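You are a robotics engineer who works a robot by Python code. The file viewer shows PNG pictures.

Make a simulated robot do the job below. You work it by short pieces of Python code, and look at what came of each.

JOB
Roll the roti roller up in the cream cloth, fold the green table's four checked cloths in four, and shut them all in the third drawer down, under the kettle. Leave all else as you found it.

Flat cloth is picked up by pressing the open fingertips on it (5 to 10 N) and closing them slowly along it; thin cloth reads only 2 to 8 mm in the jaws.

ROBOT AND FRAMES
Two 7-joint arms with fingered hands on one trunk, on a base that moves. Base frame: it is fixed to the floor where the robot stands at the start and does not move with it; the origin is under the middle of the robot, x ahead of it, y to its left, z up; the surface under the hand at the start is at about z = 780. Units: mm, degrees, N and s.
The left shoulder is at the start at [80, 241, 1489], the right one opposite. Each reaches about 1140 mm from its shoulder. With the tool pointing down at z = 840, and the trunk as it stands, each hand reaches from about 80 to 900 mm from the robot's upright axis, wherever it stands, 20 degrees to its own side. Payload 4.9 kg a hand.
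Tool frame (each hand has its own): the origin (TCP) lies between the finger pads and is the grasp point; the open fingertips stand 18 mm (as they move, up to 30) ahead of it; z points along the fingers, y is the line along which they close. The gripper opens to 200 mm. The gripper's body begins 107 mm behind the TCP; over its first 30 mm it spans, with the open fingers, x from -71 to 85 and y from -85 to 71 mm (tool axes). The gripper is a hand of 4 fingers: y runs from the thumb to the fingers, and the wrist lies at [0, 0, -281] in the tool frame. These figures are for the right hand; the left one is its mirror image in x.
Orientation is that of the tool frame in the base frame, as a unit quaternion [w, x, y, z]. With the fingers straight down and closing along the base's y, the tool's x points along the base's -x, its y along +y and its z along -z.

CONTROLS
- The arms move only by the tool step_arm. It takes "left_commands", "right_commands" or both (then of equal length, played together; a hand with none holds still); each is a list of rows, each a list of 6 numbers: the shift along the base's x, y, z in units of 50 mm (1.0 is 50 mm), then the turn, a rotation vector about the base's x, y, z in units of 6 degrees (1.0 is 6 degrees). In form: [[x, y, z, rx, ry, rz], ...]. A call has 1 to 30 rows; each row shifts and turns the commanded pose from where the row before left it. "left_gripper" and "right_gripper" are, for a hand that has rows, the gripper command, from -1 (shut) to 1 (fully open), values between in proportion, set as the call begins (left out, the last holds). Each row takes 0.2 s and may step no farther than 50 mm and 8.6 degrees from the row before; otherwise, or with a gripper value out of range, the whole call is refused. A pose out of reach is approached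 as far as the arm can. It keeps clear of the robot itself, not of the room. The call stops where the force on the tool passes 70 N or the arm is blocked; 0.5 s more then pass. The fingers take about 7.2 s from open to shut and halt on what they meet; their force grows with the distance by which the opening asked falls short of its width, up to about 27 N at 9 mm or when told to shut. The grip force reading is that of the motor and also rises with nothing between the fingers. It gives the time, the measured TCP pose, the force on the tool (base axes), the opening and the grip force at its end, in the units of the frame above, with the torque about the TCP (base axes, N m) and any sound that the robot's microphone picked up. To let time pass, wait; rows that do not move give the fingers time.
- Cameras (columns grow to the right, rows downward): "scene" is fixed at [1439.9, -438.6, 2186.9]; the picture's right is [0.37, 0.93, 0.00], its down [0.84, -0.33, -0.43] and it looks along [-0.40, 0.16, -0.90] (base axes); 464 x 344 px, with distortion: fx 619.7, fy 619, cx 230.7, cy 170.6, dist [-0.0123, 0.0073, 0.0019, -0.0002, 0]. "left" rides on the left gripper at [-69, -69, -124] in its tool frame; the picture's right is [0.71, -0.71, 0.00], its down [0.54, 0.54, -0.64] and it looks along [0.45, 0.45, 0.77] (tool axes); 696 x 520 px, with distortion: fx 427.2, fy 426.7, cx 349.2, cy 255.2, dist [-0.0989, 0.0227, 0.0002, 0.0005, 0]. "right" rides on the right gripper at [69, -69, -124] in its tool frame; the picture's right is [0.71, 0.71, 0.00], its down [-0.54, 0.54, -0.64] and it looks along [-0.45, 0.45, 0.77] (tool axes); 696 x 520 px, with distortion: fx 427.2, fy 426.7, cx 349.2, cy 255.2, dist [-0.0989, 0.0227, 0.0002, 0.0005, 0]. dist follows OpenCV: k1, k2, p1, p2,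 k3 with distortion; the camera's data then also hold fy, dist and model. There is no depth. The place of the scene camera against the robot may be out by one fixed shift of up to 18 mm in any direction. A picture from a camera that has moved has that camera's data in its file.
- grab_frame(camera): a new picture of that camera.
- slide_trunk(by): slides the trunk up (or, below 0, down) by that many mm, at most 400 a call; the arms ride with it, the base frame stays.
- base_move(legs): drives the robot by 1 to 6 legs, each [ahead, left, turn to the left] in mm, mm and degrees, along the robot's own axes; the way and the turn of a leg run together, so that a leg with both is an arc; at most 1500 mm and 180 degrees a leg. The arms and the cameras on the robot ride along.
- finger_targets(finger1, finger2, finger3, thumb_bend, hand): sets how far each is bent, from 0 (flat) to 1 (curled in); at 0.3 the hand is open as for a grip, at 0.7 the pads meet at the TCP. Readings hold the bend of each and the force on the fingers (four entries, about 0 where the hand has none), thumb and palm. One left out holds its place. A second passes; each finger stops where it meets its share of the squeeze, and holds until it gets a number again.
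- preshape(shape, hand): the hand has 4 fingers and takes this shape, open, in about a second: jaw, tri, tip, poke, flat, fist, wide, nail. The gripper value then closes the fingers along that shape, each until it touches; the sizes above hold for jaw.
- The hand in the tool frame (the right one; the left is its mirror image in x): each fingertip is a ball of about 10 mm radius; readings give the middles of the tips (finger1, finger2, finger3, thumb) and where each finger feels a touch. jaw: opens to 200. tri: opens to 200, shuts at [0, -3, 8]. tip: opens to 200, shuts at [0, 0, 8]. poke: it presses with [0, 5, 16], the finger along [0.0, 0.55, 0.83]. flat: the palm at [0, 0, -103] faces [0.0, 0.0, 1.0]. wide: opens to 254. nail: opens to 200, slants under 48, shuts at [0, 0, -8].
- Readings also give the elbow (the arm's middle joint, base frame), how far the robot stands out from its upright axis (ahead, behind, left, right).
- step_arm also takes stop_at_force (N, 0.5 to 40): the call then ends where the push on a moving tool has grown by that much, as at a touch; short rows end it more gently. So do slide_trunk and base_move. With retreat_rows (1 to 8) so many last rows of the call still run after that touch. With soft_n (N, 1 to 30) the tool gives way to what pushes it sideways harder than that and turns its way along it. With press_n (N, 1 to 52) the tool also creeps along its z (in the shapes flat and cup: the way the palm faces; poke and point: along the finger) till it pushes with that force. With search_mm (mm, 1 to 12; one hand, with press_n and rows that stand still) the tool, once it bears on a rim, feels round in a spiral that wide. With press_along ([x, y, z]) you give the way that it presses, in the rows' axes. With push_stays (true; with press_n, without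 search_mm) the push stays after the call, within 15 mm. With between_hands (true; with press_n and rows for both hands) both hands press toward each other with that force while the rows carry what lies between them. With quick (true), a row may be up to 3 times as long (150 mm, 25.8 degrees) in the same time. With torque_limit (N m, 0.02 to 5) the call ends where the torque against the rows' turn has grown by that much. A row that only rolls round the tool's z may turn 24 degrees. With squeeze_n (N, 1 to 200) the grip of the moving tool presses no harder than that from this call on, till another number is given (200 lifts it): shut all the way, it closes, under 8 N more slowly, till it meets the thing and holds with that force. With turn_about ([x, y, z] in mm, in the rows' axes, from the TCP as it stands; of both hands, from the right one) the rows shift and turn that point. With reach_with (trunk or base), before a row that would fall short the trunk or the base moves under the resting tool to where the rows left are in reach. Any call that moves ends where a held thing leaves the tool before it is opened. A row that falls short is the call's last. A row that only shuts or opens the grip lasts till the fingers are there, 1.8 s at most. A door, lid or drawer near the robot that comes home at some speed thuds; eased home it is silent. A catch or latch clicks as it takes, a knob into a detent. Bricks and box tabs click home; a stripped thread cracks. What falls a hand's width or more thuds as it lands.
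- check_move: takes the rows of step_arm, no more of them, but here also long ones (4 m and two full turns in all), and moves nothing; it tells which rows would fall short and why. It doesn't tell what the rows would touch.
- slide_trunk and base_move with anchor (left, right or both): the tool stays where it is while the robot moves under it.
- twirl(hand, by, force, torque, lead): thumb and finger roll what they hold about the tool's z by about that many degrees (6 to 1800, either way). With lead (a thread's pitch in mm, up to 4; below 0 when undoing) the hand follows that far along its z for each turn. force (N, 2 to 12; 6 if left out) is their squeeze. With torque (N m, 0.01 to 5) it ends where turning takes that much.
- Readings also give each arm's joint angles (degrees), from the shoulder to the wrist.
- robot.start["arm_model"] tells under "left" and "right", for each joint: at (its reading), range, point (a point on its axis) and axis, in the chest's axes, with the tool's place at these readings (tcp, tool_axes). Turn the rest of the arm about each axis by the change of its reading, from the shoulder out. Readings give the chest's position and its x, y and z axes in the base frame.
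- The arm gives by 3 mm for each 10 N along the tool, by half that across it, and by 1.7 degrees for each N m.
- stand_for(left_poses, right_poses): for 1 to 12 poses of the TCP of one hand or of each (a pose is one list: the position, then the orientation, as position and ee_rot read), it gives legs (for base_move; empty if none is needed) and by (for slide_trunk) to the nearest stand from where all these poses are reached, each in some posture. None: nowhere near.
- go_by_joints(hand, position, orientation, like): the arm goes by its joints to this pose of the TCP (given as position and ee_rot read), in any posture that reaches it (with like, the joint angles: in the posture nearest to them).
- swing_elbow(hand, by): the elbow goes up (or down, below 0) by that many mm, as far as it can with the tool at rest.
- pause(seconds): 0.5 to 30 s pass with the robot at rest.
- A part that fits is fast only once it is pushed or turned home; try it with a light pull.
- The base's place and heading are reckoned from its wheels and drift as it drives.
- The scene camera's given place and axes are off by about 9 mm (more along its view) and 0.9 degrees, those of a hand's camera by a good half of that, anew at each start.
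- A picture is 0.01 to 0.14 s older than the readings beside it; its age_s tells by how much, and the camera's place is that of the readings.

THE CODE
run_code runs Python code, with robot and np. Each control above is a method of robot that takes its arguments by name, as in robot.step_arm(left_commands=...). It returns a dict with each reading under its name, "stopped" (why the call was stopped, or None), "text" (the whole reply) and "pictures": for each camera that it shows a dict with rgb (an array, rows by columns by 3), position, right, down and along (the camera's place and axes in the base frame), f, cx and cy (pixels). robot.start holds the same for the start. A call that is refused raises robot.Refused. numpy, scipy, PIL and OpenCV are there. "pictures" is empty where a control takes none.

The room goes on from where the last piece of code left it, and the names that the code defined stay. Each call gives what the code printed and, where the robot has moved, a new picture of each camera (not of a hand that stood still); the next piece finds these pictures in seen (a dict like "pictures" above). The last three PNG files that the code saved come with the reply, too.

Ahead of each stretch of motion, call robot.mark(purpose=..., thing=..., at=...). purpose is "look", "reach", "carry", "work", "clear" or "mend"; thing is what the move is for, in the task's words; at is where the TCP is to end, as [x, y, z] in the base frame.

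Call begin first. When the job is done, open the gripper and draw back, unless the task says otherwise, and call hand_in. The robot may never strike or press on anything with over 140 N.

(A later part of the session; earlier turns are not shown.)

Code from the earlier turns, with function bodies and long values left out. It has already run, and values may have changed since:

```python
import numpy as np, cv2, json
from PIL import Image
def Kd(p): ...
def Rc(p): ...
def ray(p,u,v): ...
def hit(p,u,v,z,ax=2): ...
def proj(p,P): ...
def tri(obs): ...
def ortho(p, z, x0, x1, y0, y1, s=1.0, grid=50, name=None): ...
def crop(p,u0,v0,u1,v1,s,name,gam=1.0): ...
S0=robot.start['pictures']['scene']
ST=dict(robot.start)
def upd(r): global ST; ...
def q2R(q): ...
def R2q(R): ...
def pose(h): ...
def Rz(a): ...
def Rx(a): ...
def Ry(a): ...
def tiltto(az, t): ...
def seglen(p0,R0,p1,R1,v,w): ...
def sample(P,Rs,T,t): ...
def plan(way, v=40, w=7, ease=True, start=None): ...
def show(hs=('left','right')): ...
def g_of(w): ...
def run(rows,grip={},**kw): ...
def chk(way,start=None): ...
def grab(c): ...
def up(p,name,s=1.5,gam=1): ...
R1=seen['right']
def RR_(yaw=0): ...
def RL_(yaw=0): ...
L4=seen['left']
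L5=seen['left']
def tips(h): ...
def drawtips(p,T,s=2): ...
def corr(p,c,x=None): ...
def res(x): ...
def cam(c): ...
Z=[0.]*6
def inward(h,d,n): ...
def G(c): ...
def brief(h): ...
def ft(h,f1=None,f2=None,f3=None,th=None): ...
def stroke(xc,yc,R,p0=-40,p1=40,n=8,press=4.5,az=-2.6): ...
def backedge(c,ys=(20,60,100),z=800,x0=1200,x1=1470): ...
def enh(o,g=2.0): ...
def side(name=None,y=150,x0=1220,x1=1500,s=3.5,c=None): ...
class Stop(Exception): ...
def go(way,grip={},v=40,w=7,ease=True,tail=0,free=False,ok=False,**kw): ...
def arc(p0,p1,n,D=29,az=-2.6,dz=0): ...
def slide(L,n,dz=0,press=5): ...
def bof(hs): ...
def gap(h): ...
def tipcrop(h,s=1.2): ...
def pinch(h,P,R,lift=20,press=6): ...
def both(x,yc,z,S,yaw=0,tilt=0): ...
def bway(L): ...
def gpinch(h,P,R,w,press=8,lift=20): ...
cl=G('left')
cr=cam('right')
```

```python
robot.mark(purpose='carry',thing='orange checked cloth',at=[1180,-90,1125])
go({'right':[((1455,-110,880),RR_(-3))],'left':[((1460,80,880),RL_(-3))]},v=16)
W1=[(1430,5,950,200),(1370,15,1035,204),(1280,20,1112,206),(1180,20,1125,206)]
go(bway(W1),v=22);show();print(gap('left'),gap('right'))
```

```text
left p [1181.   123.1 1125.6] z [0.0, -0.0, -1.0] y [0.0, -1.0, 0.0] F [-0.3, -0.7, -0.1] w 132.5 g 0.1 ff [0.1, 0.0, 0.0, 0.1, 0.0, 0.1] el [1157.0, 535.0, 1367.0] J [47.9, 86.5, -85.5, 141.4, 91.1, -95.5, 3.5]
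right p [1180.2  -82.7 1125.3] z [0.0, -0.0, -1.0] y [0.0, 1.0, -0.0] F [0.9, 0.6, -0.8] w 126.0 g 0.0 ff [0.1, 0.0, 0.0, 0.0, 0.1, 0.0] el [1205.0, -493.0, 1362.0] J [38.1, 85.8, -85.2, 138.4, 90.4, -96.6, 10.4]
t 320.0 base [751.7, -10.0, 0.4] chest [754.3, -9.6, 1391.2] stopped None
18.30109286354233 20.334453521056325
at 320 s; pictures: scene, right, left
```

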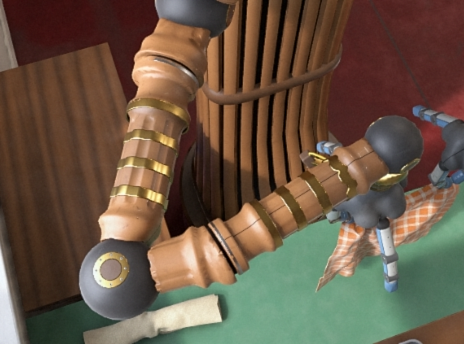

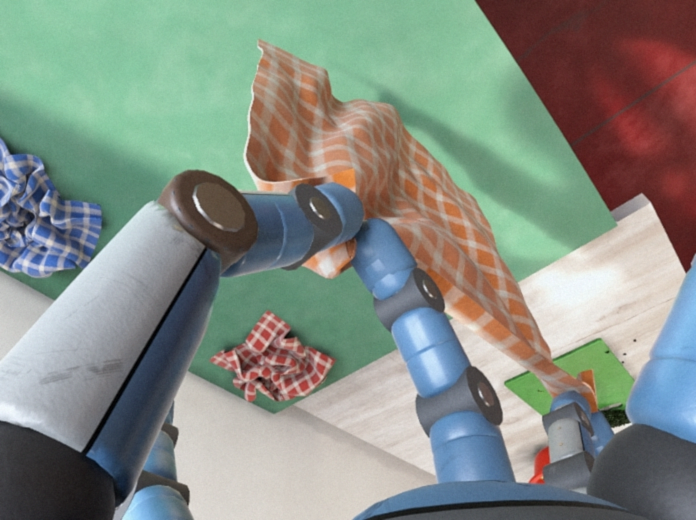

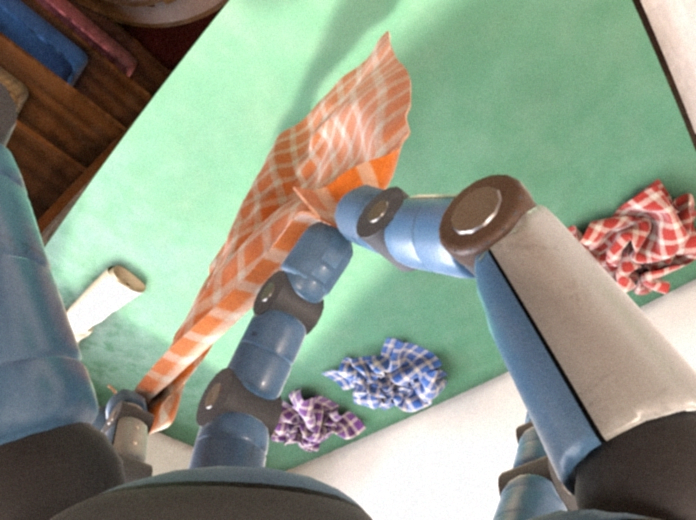

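```python
cl=cam('left');cr=cam('right');cs=cam('scene');print(tri([(cr,261,41),(cs,317,291)]),hit(cl,387,33,815))
robot.mark(purpose='carry',thing='orange checked cloth',at=[1490,-88,840])
go(bway([(1195,17,1090,208),(1290,15,985,208),(1400,15,880,208),(1500,15,838,208)]),v=20);print(gap('left'),gap('right'))
cl=G('left');cr=G('right');cs=G('scene')
Image.fromarray(ortho(cs,782,1100,1420,-220,240,2.5,20)).save('a.png')
```

```text
(array([1234.9, -137.9,  840. ]), array([0.2, 0.2])) [1203.3  153.4  815. ]
18.30109286354233 20.334453521056325
at 326 s; pictures: scene, right, left, a.png
```

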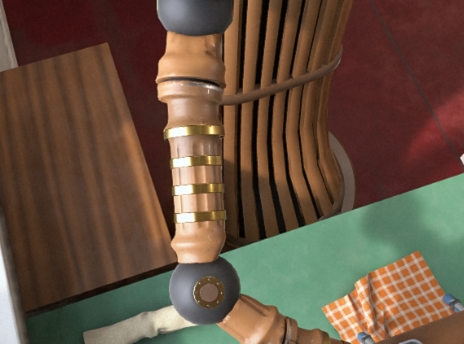

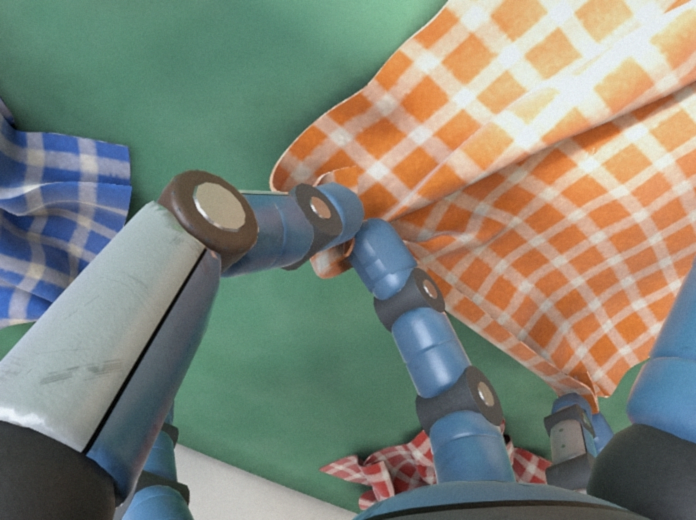

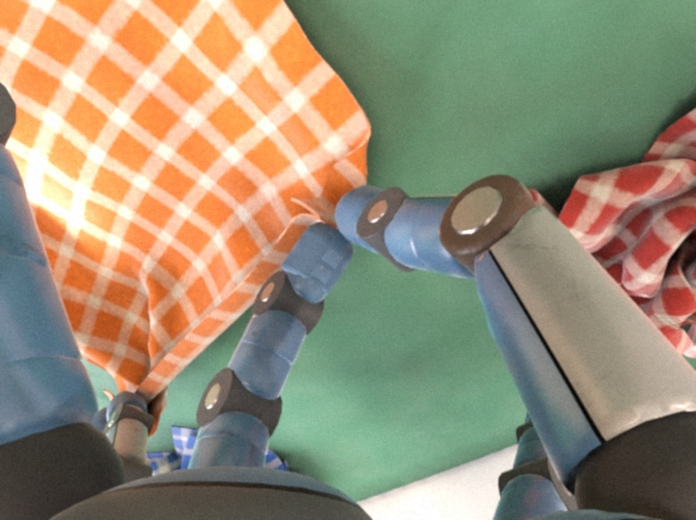

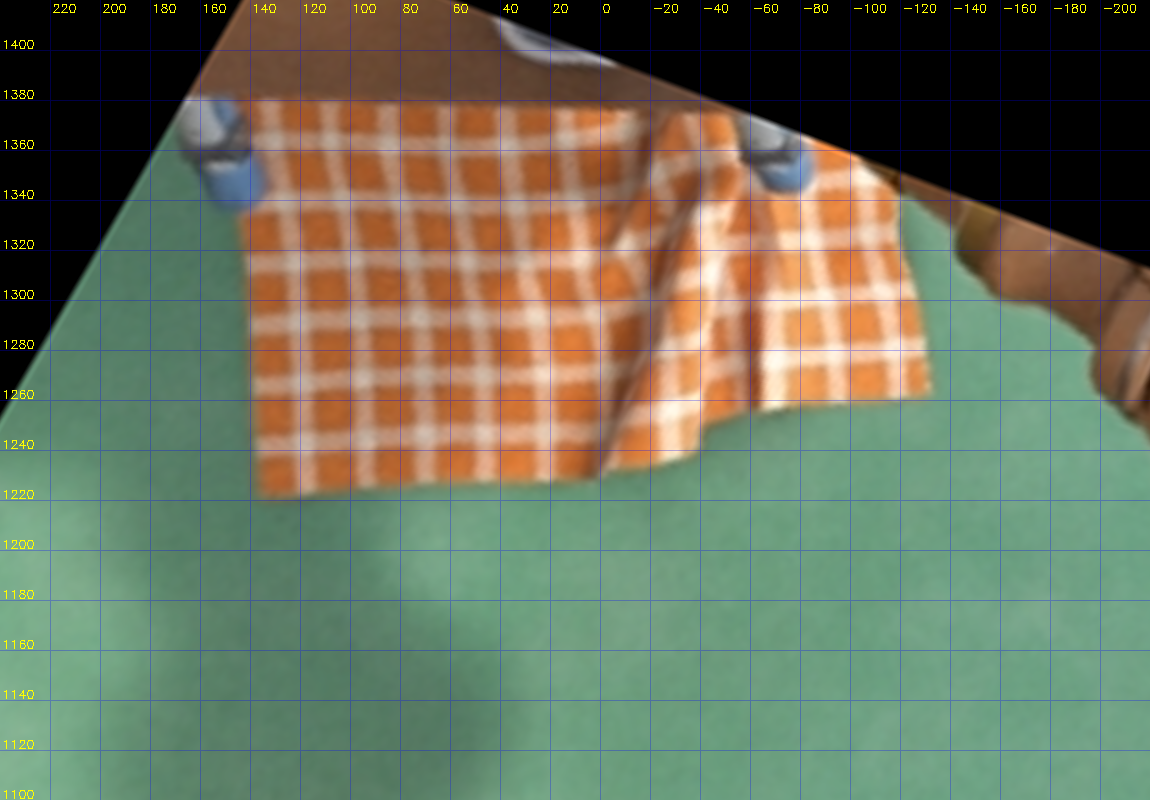

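```python
robot.mark(purpose='work',thing='orange checked cloth',at=[1506,-95,822])
go({'right':[((1506,-95,822),None)],'left':[((1505,116,815),None)]},v=10)
ft('right',None,bof(20),None,bof(60))
go({'right':[((1500,-100,860),None),((1440,-150,930),None)]},v=22,free=True)
cl=G('left');cr=G('right');cs=G('scene')
Image.fromarray(np.hstack([ortho(cs,782,1180,1560,-220,200,1.7,20),ortho(cr,782,1180,1560,-220,200,1.7,20)])).save('a.png')
```

```text
right 328.6 [1505.9, -95.2, 821.8] F [-0.3, 0.0, 0.1] w 132.8 g 0.1 b [0.01, 0.66, 0.02, 0.56] tips [[139.2, -10.3], [19.8, 7.2], [-140.5, -9.8], [-44.5, 7.4]]
at 331 s; pictures: scene, right, left, a.png
```

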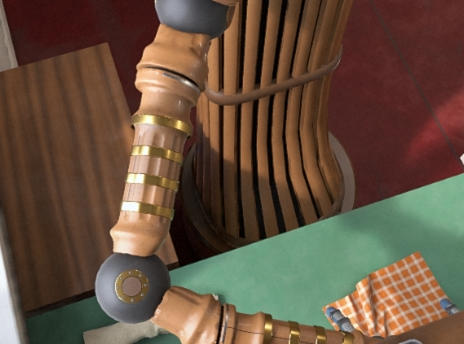

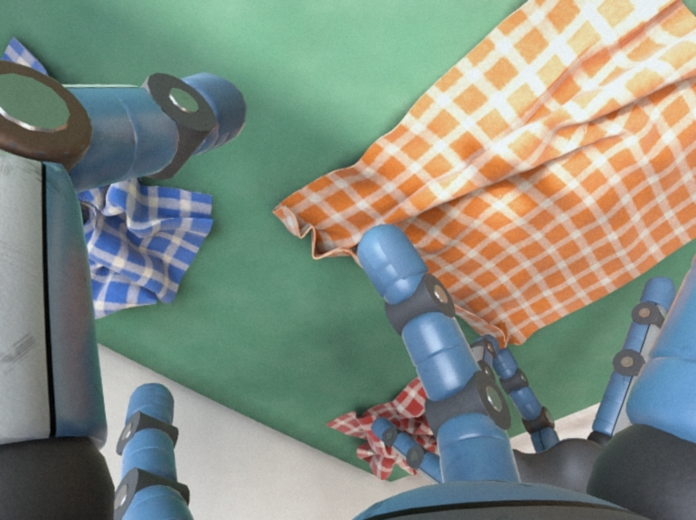

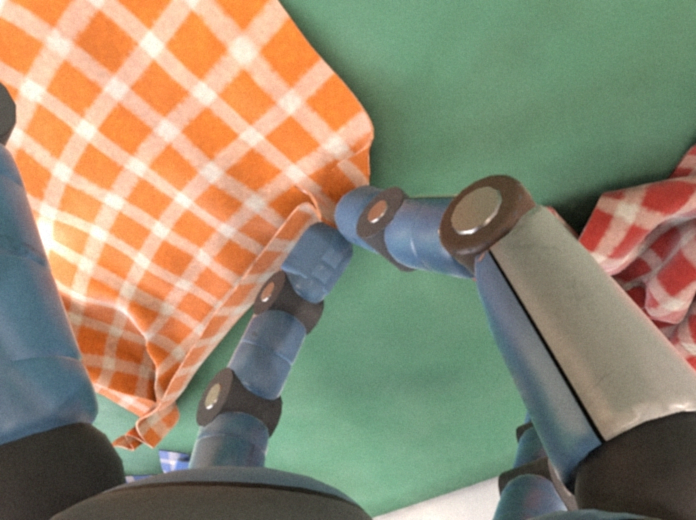

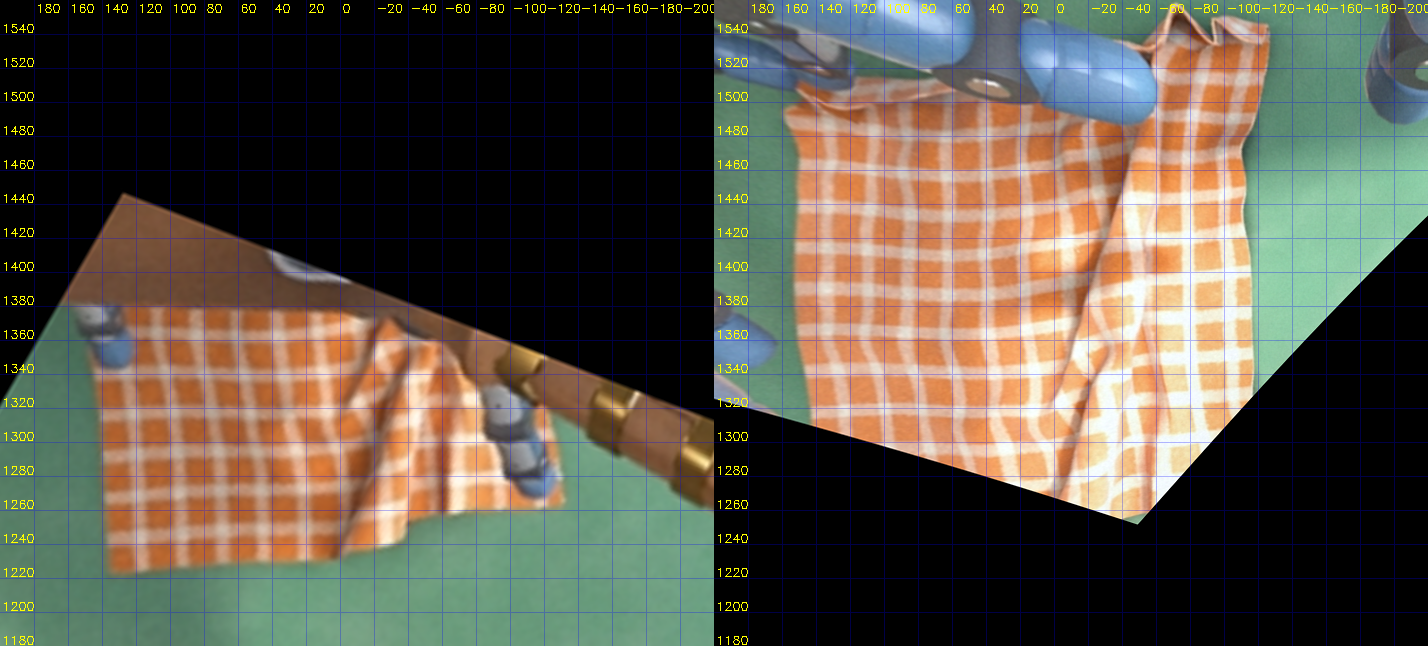

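```python
a=cv2.resize(cr['rgb'][170:290,260:400],None,fx=5,fy=5,interpolation=cv2.INTER_CUBIC);b=cv2.resize(cl['rgb'][380:460,100:194],None,fx=7.5,fy=7.5,interpolation=cv2.INTER_CUBIC)
Image.fromarray(np.hstack([a,b])).save('b.png')
for o in [((273,210),(113,445)),((300,237),(133,450)),((315,229),(135,430)),((315,258),(155,447)),((353,252),(178,412))]: print(tri([(cr,*o[0]),(cl,*o[1])]))
```

```text
(array([1524.8, -134.5,  806.1]), array([3.7, 3.7]))
(array([1528.4, -108.3,  813.8]), array([0.3, 0.3]))
(array([1522.2, -100.9,  804.1]), array([0.4, 0.4]))
(array([1534.6,  -88.4,  815.6]), array([0.1, 0.1]))
(array([1526.7,  -61.1,  799.7]), array([6., 6.]))
at 331 s; pictures: b.png
```

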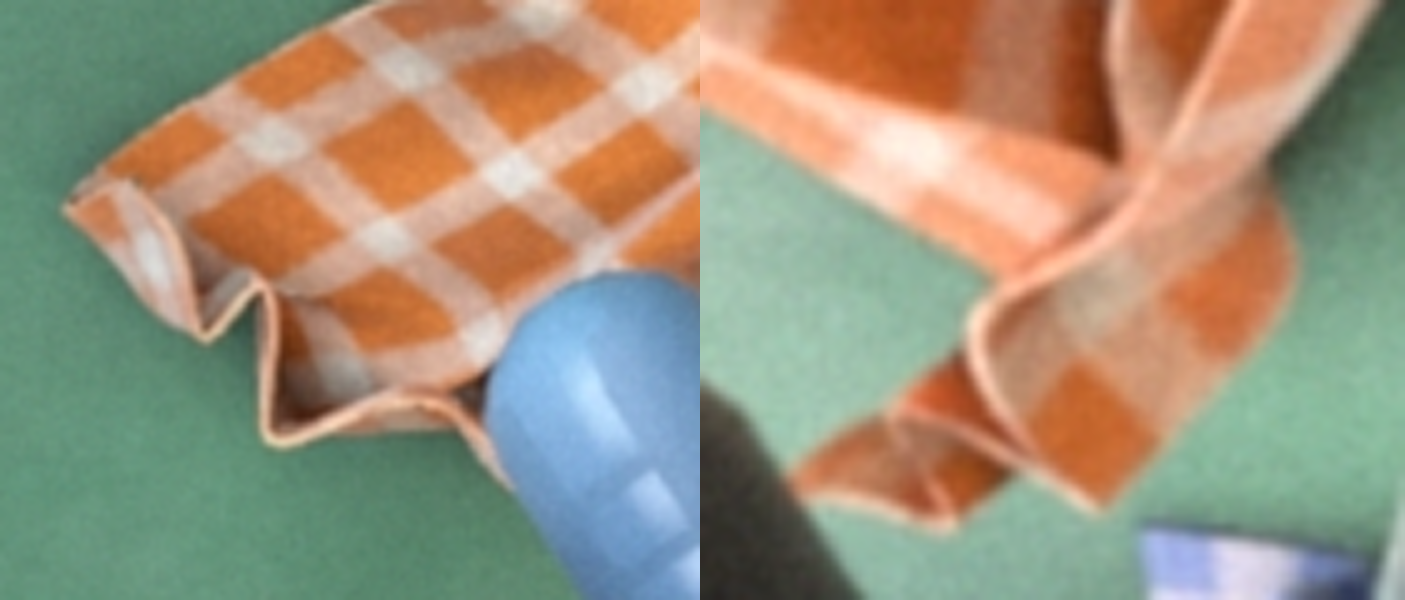

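```python
robot.mark(purpose='reach',thing='orange checked cloth',at=[1527,-123,805])
ft('right',None,bof(24),None,bof(24))
go({'right':[((1500,-135,880),RR_(-60)),((1526,-123,845),RR_(-90))]},v=20,w=8,free=True);fr=[tipcrop('right')];c1=G('right')
go({'right':[((1526,-123,804),None)]},v=12,free=True);fr.append(tipcrop('right'))
Image.fromarray(np.hstack(fr)).save('a.png')
```

```text
right 331.7 [1440.5, -150.2, 929.9] F [0.7, 2.2, -0.7] w 128.5 g 0.0 b [0.01, 0.64, 0.02, 0.64] tips [[139.2, -10.3], [24.8, 8.0], [-140.5, -9.8], [-25.0, 9.4]]
at 336 s; pictures: scene, right, a.png
```

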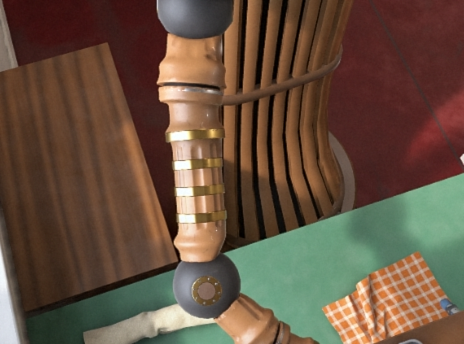

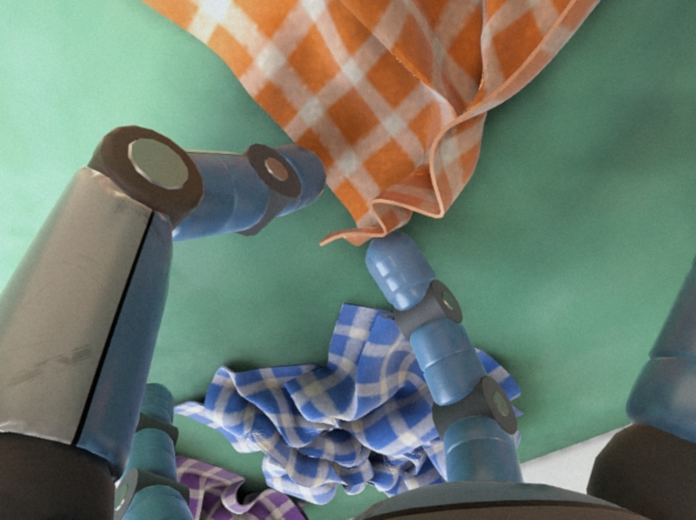

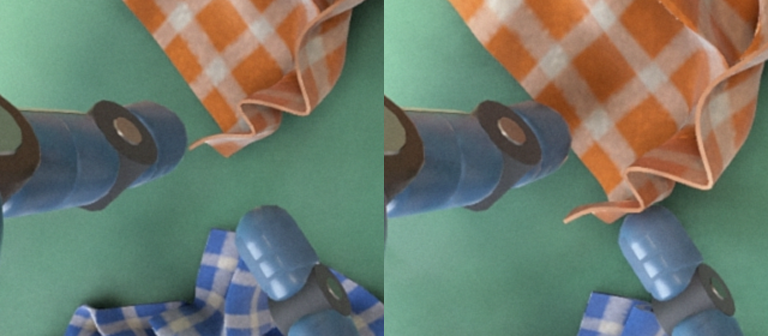

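```python
c2=cam('right');print(tri([(c1,328,183),(c2,320,245)]),tri([(c1,360,191),(c2,355,232)]),tri([(c1,372,146),(c2,377,203)]))
go({'right':[((1524,-116,805),None)]},v=8,free=True)
ft('right',None,.77,None,.77);print(gap('right'));fr=[tipcrop('right')]
go({'right':[((1520,-124,830),None)]},v=10,free=True);print(gap('right'));fr.append(tipcrop('right'))
Image.fromarray(np.hstack(fr)).save('a.png')
```

```text
(array([1519.1, -127.9,  811.9]), array([0.1, 0.1])) (array([1561.4, -149.8,  745.1]), array([1.1, 1.1])) (array([1521.2, -103.5,  809.5]), array([0.5, 0.5]))
right 337.7 [1524.7, -116.1, 805.3] F [0.8, 0.6, 0.0] w 126.0 g 0.1 b [0.01, 0.7, 0.02, 0.69] tips [[139.2, -10.3], [14.0, 6.7], [-140.5, -9.8], [-5.9, 4.7]] 
20.00649894409314
20.00649894409314
at 339 s; pictures: scene, right, a.png
```

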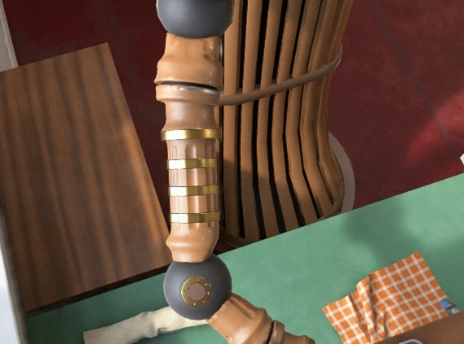

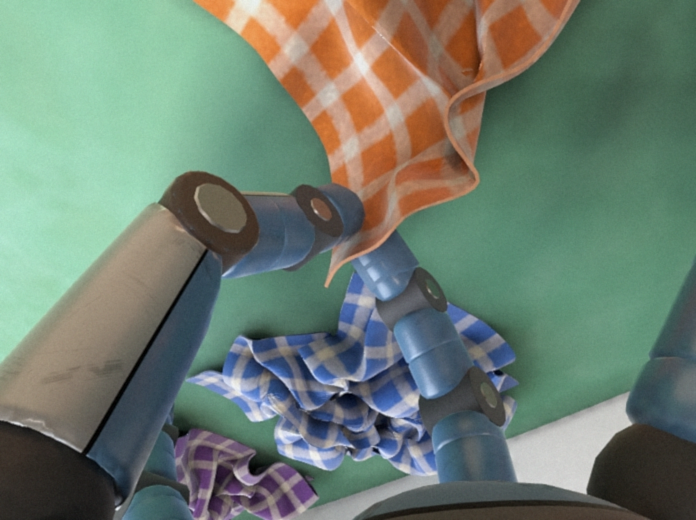

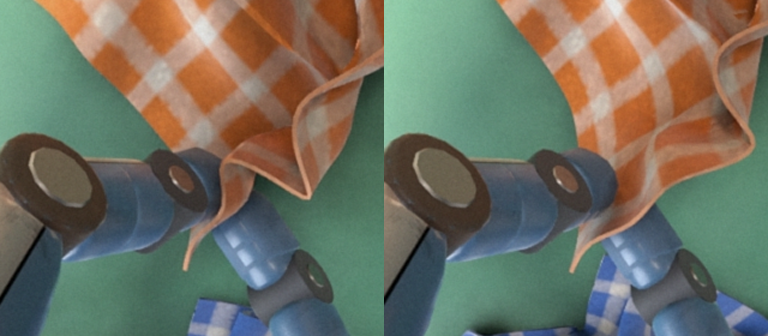

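```python
def bw(L,yl=0,yr=-90,dxr=0): return {'left':[((x,yc+S/2,z),RL_(yl)) for x,yc,z,S in L],'right':[((x+dxr,yc-S/2,z),RR_(yr)) for x,yc,z,S in L]}
robot.mark(purpose='work',thing='orange checked cloth',at=[1200,-128,1110])
go(bw([(1500,-5,850,250),(1400,0,960,254),(1270,0,1080,256),(1200,0,1115,256)]),v=24);print(gap('left'),gap('right'))
```

```text
19.3168320384063 20.00649894409314
at 344 s; pictures: scene, right, left
```

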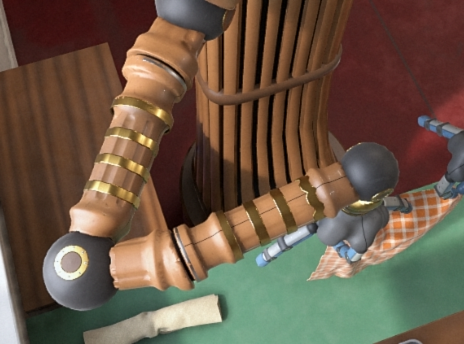

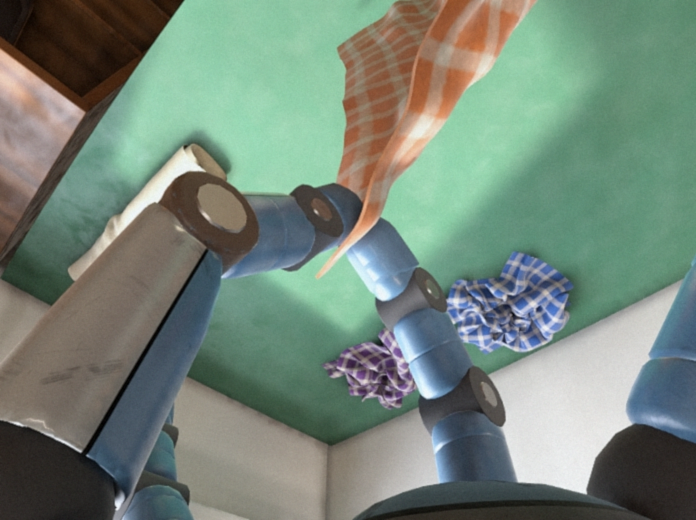

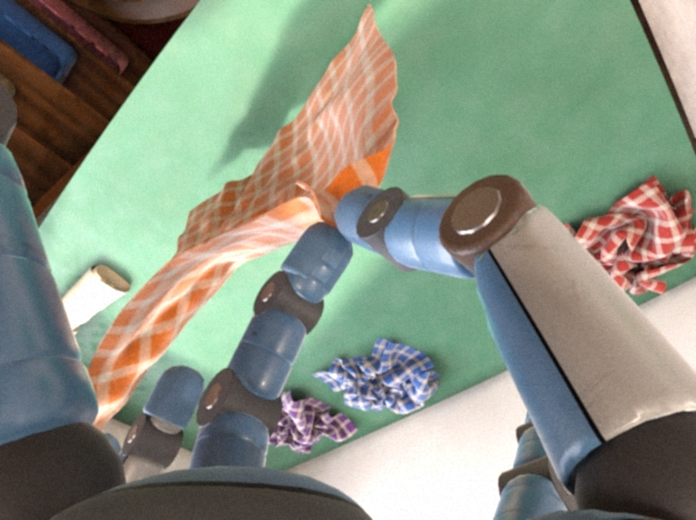

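```python
go(bw([(1195,0,1112,268)]),v=6);print(gap('left'),gap('right'))
cl=G('left');cr=G('right');cs=G('scene')
crop(cs,280,160,464,300,6,'a.png')
```

```text
19.3168320384063 20.00649894409314
at 347 s; pictures: scene, right, left, a.png
```

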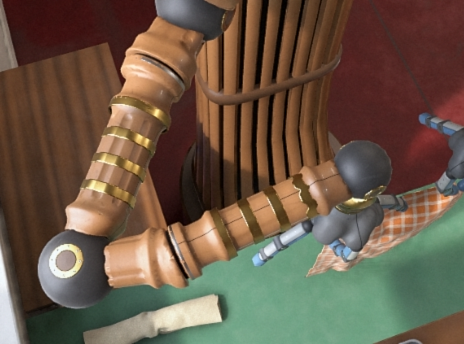

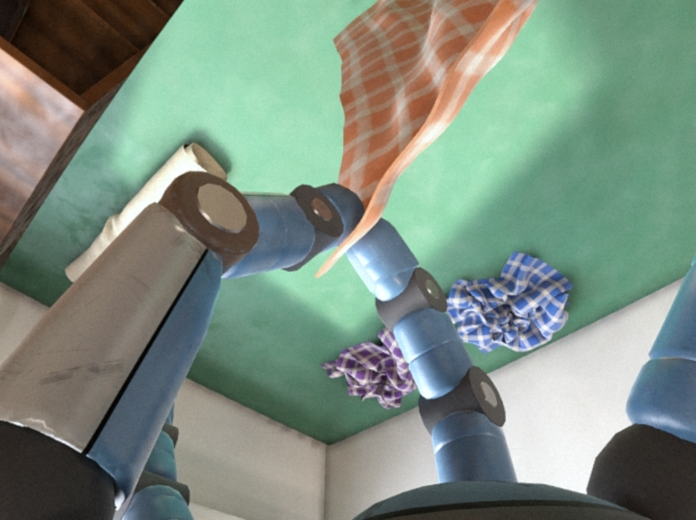

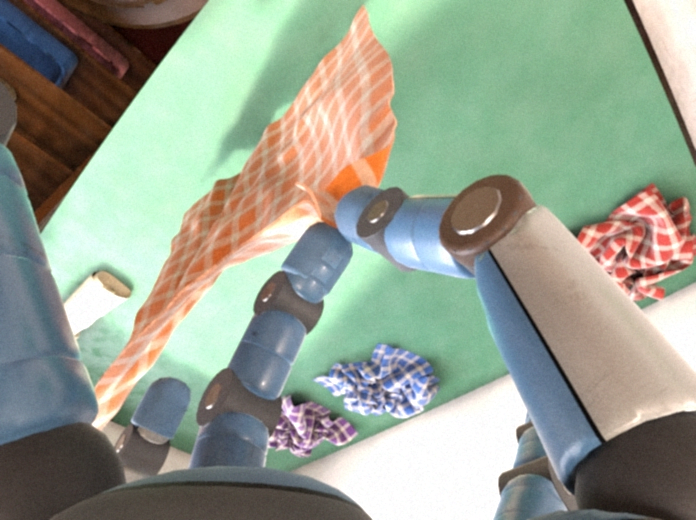

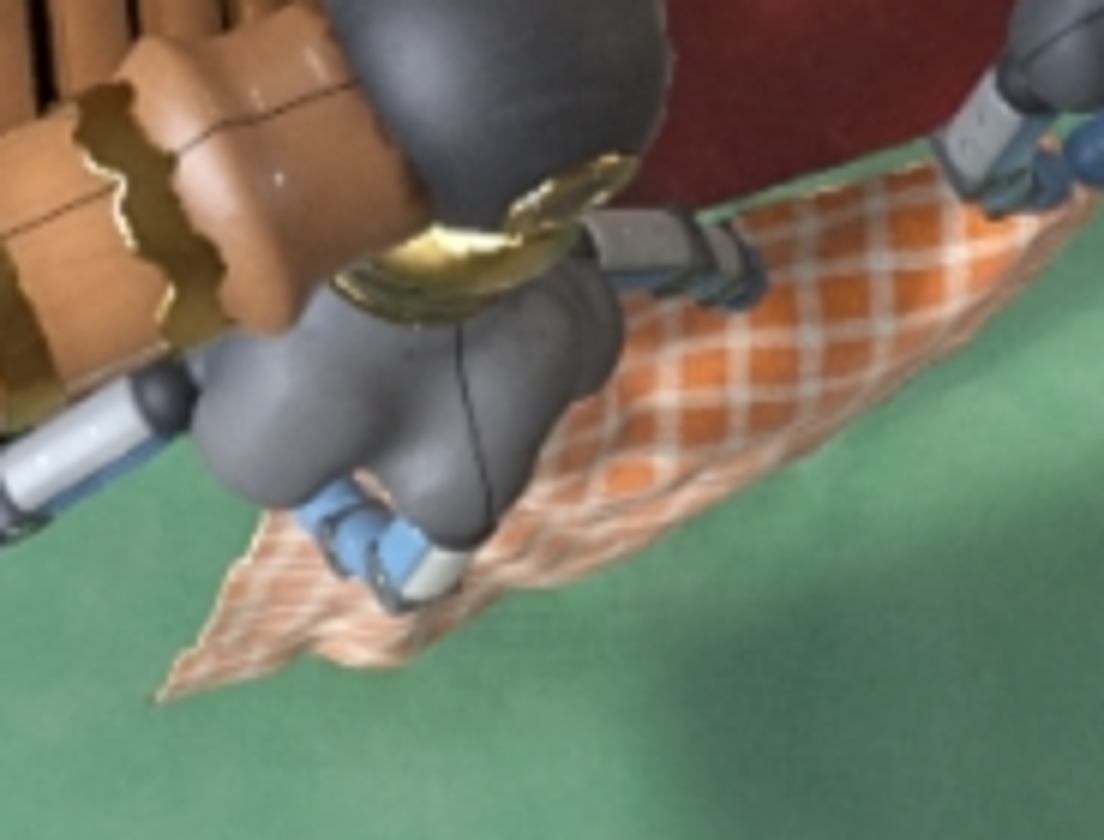

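```python
robot.mark(purpose='work',thing='orange checked cloth',at=[1480,-133,850])
go(bw([(1205,0,1075,267),(1300,0,975,267),(1400,0,885,266),(1480,0,850,266)]),v=20);print(gap('left'),gap('right'))
cl=G('left');cr=G('right');cs=G('scene')
Image.fromarray(ortho(cs,782,1130,1420,-220,240,2.5,20)).save('a.png')
```

```text
19.3168320384063 20.00649894409314
at 353 s; pictures: scene, right, left, a.png
```

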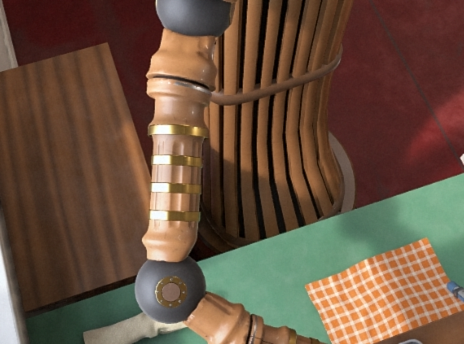

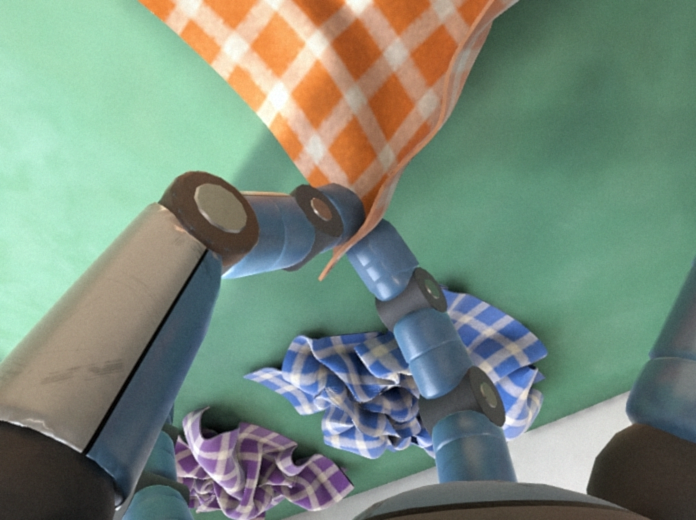

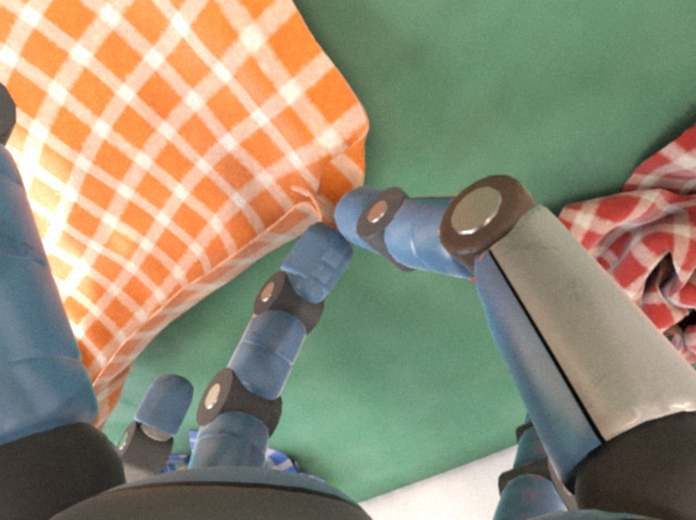

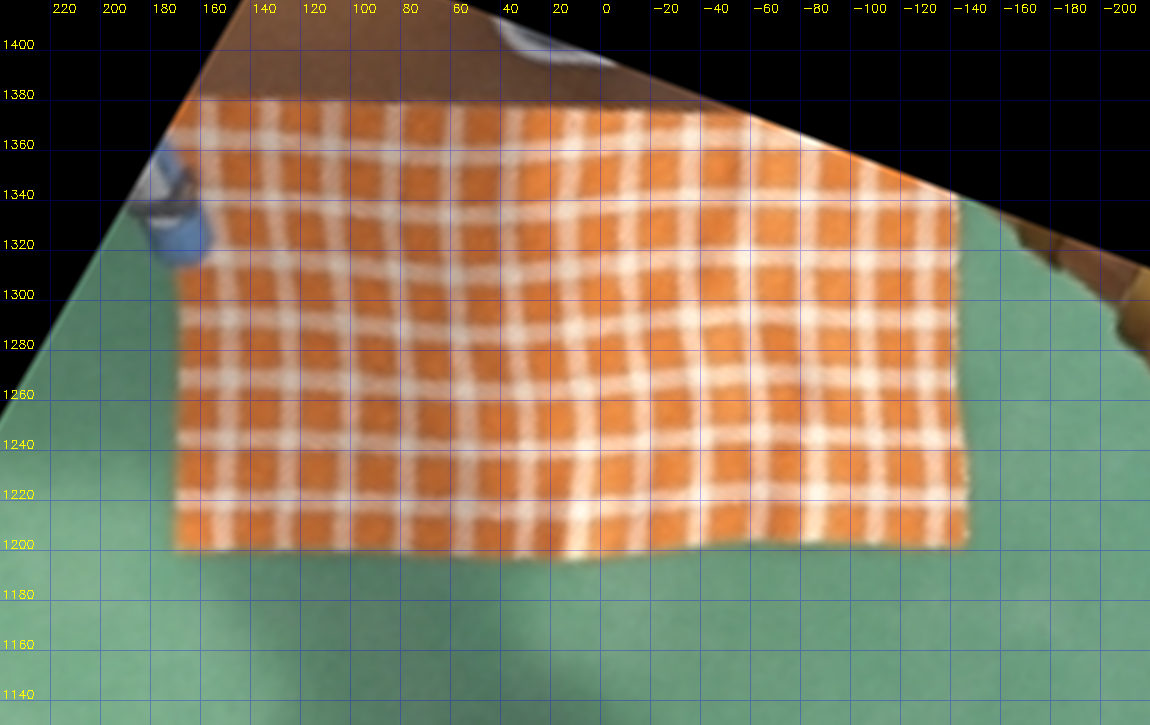

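```python
robot.mark(purpose='work',thing='orange checked cloth',at=[1225,-137,830])
go(bw([(1430,-1,885,266),(1355,-2,897,266),(1280,-3,868,266),(1228,-3,832,266)]),v=20);print(gap('left'),gap('right'))
cl=G('left');cr=G('right');cs=G('scene')
Image.fromarray(np.hstack([ortho(cl,782,1160,1400,20,220,3.4,20),ortho(cr,782,1160,1400,-200,0,3.4,20)])).save('a.png')
```

```text
19.3168320384063 20.00649894409314
at 356 s; pictures: scene, right, left, a.png
```

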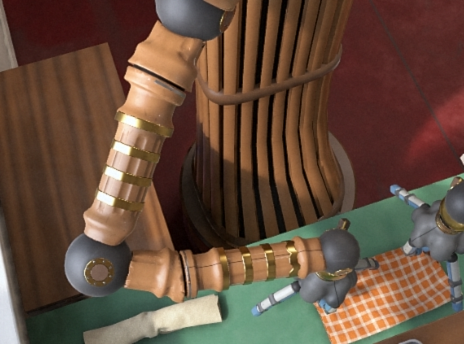

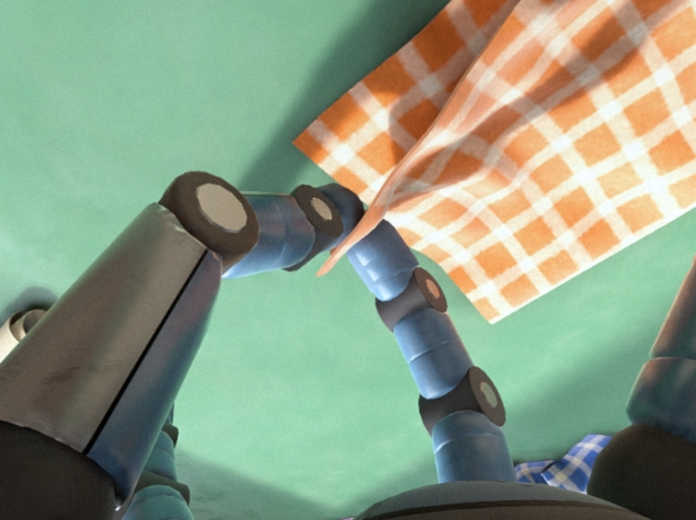

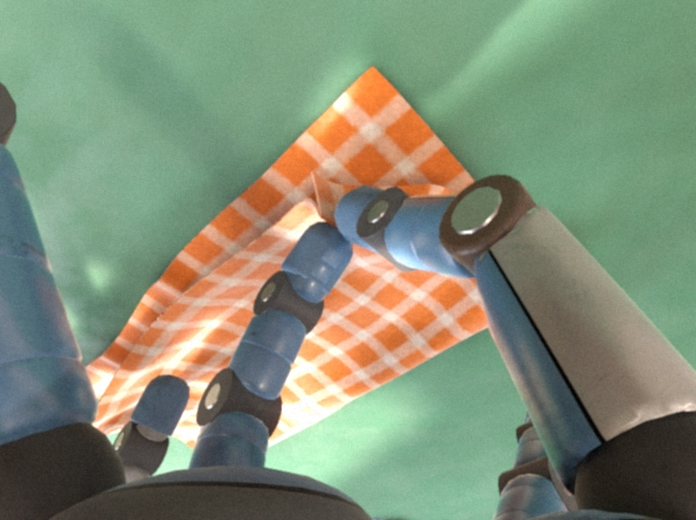

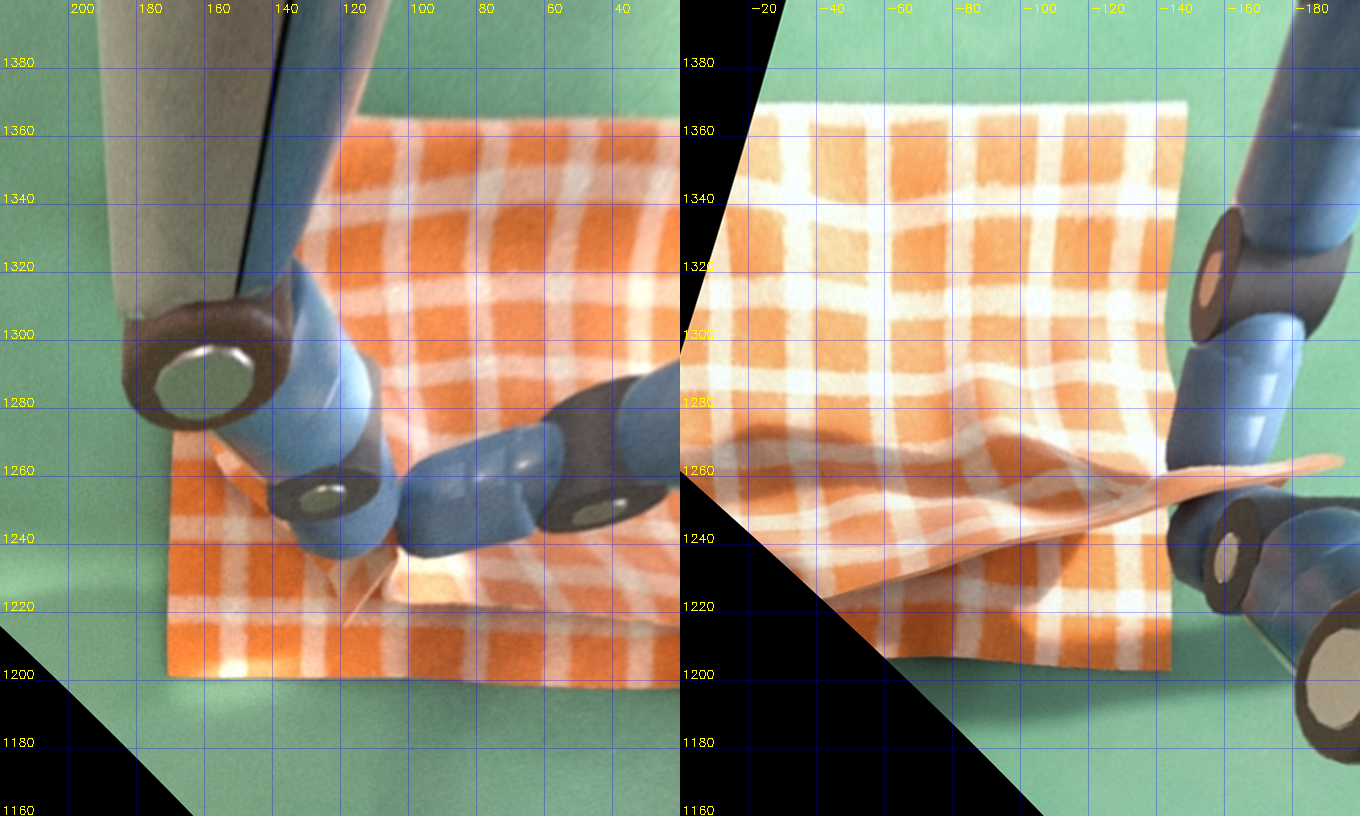

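```python
go({'left':[((1213,132,808),None)],'right':[((1221,-136,806),None)]},v=8)
robot.mark(purpose='clear',thing='orange checked cloth',at=[1190,-150,900])
ft('right',None,bof(20),None,bof(42));ft('left',None,bof(18),None,bof(48))
go({'left':[((1212,136,835),None),((1180,190,930),None)],'right':[((1216,-136,835),None),((1190,-190,930),RR_(-40))]},v=22,w=8,free=True)
cl=G('left');cr=G('right');cs=G('scene')
Image.fromarray(np.vstack([ortho(cl,783,1170,1390,-200,220,2.6,20),ortho(cr,783,1170,1390,-200,220,2.6,20)])).save('a.png')
```

```text
right 358.7 [1221.3, -135.6, 806.2] F [1.5, 0.4, 2.0] w 132.5 g 0.1 b [0.01, 0.66, 0.02, 0.57] tips [[139.2, -10.3], [19.1, 8.2], [-140.5, -9.8], [-41.8, 7.8]] 
left 359.9 [1212.6, 131.4, 808.0] F [0.8, -1.2, 0.1] w 139.0 g 0.0 b [0.0, 0.66, 0.0, 0.56] tips [[-145.6, -12.7], [20.0, 8.1], [145.9, -12.9], [-44.8, 8.2]]
at 362 s; pictures: scene, right, left, a.png
```

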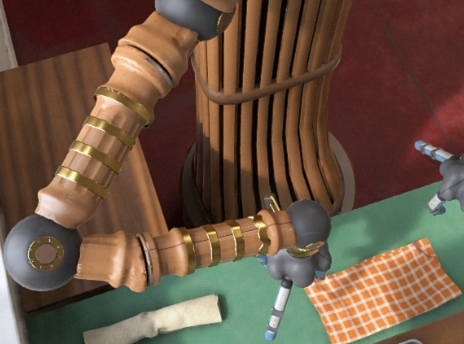

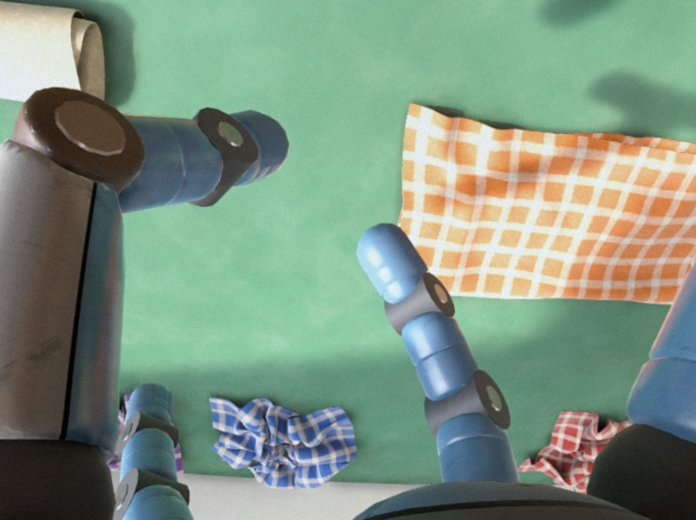

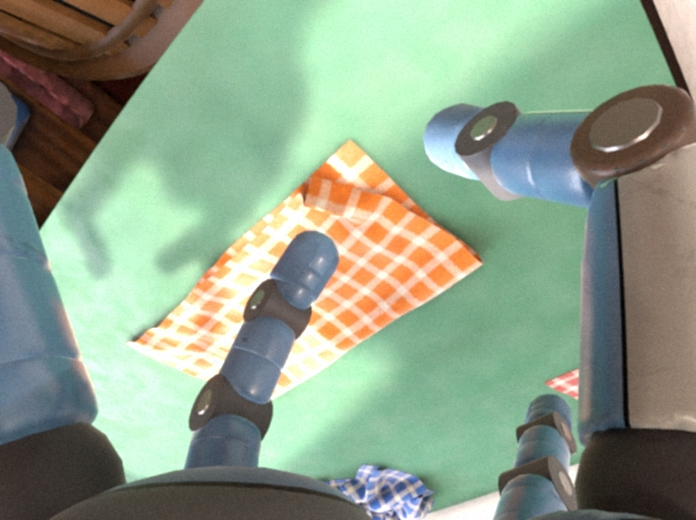

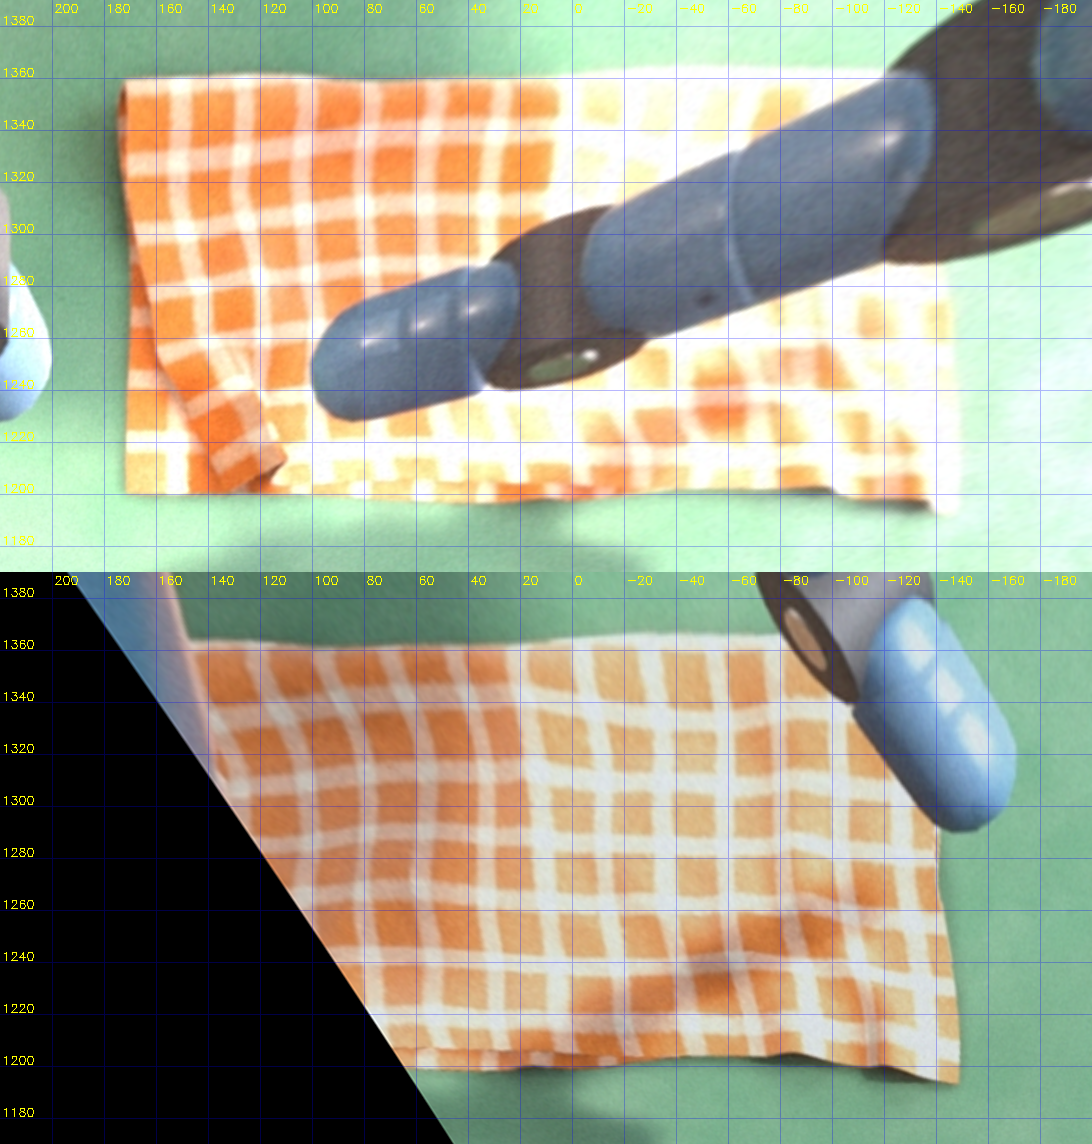

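```python
S0c=corr(S0,'scene');R1c=corr(R1,'right');L4c=corr(L4,'left');L5c=corr(L5,'left')
print(tri([(R1c,583,173),(S0c,460.5,157)]))
print('green corner',hit(R1c,562,198,781))
for p,uvs in [(L4c,[(527,2),(636,192),(388,5),(170,218)]),(L5c,[(545,2),(565,112),(400,2),(20,190)]),(cl,[(643,2),(675,82),(203,2),(42,228)])]: print([hit(p,*uv,781) for uv in uvs])
crop(R1,500,140,660,260,7,'a.png')
```

```text
(array([1028.3,  382.8,  733.9]), array([3., 3.]))
green corner [1075.6  353.2  781. ]
[array([1166.7,  358.5,  781. ]), array([1437. ,  350.2,  781. ]), array([1082.5,  266.6,  781. ]), array([1065.7,  -75. ,  781. ])]
[array([1123.8,  359.8,  781. ]), array([1212.4,  359.8,  781. ]), array([1082.4,  266.1,  781. ]), array([1067.3, -111.1,  781. ])]
[array([1259.4,  356. ,  781. ]), array([1320.9,  353.1,  781. ]), array([1080.8,  172.2,  781. ]), array([1073.3,  -59.8,  781. ])]
at 362 s; pictures: a.png
```

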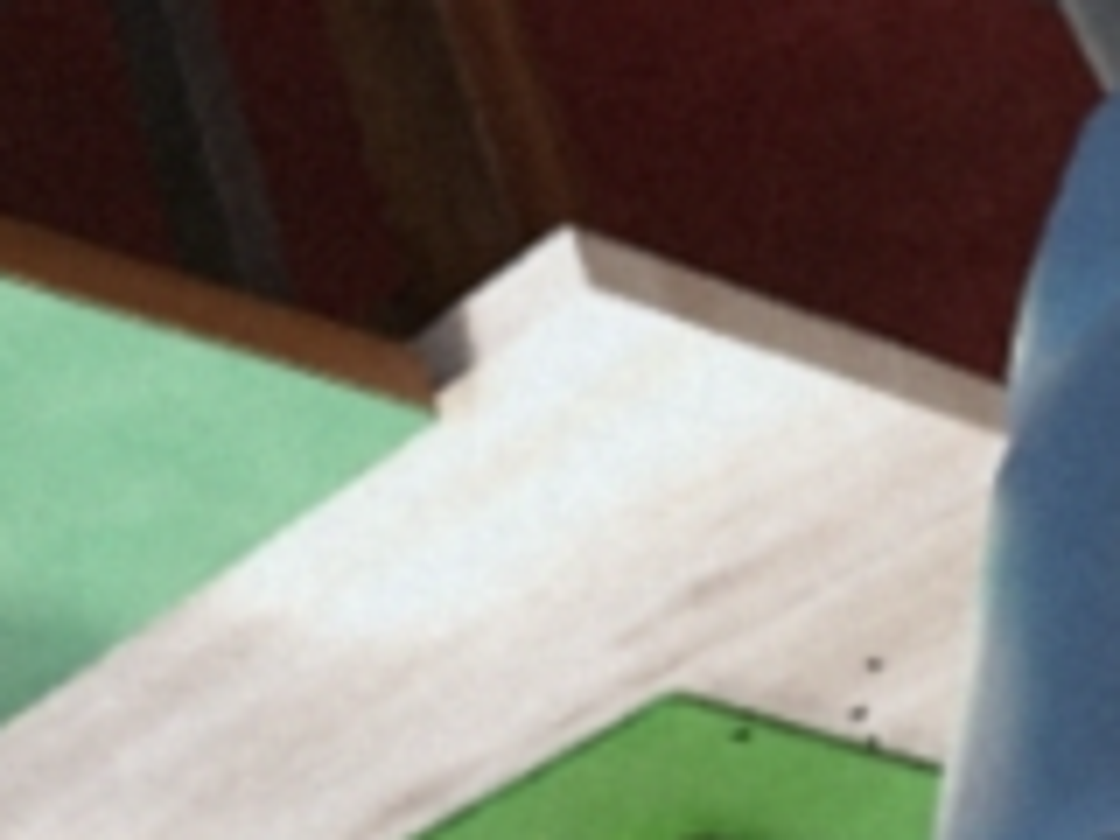

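```python
robot.mark(purpose='reach',thing='orange checked cloth',at=[1213,134,830])
ft('left',1,bof(45),1,bof(45));run({'left':[Z]*3});brief('left');print(ST['left_fingertips'])
```

```text
left 363.6 [1180.2, 190.3, 929.7] F [0.5, -0.2, -0.9] w 95.8 g 0.1 b [0.32, 0.57, 0.32, 0.56] tips [[-101.5, 13.8], [42.9, 7.6], [104.4, 11.0], [-45.3, 7.8]] 
left 364.7 [1180.2, 190.4, 929.7] F [0.3, -0.2, -1.1] w 50.0 g 0.0 b [0.53, 0.56, 0.53, 0.56] tips [[-45.9, 19.5], [45.5, 8.0], [49.4, 14.5], [-45.3, 7.8]] 
[[-45.9, -0.1, 19.5], [0.2, 45.5, 8.0], [49.4, 0.4, 14.5], [0.4, -45.3, 7.8]]
at 365 s; pictures: scene, left
```

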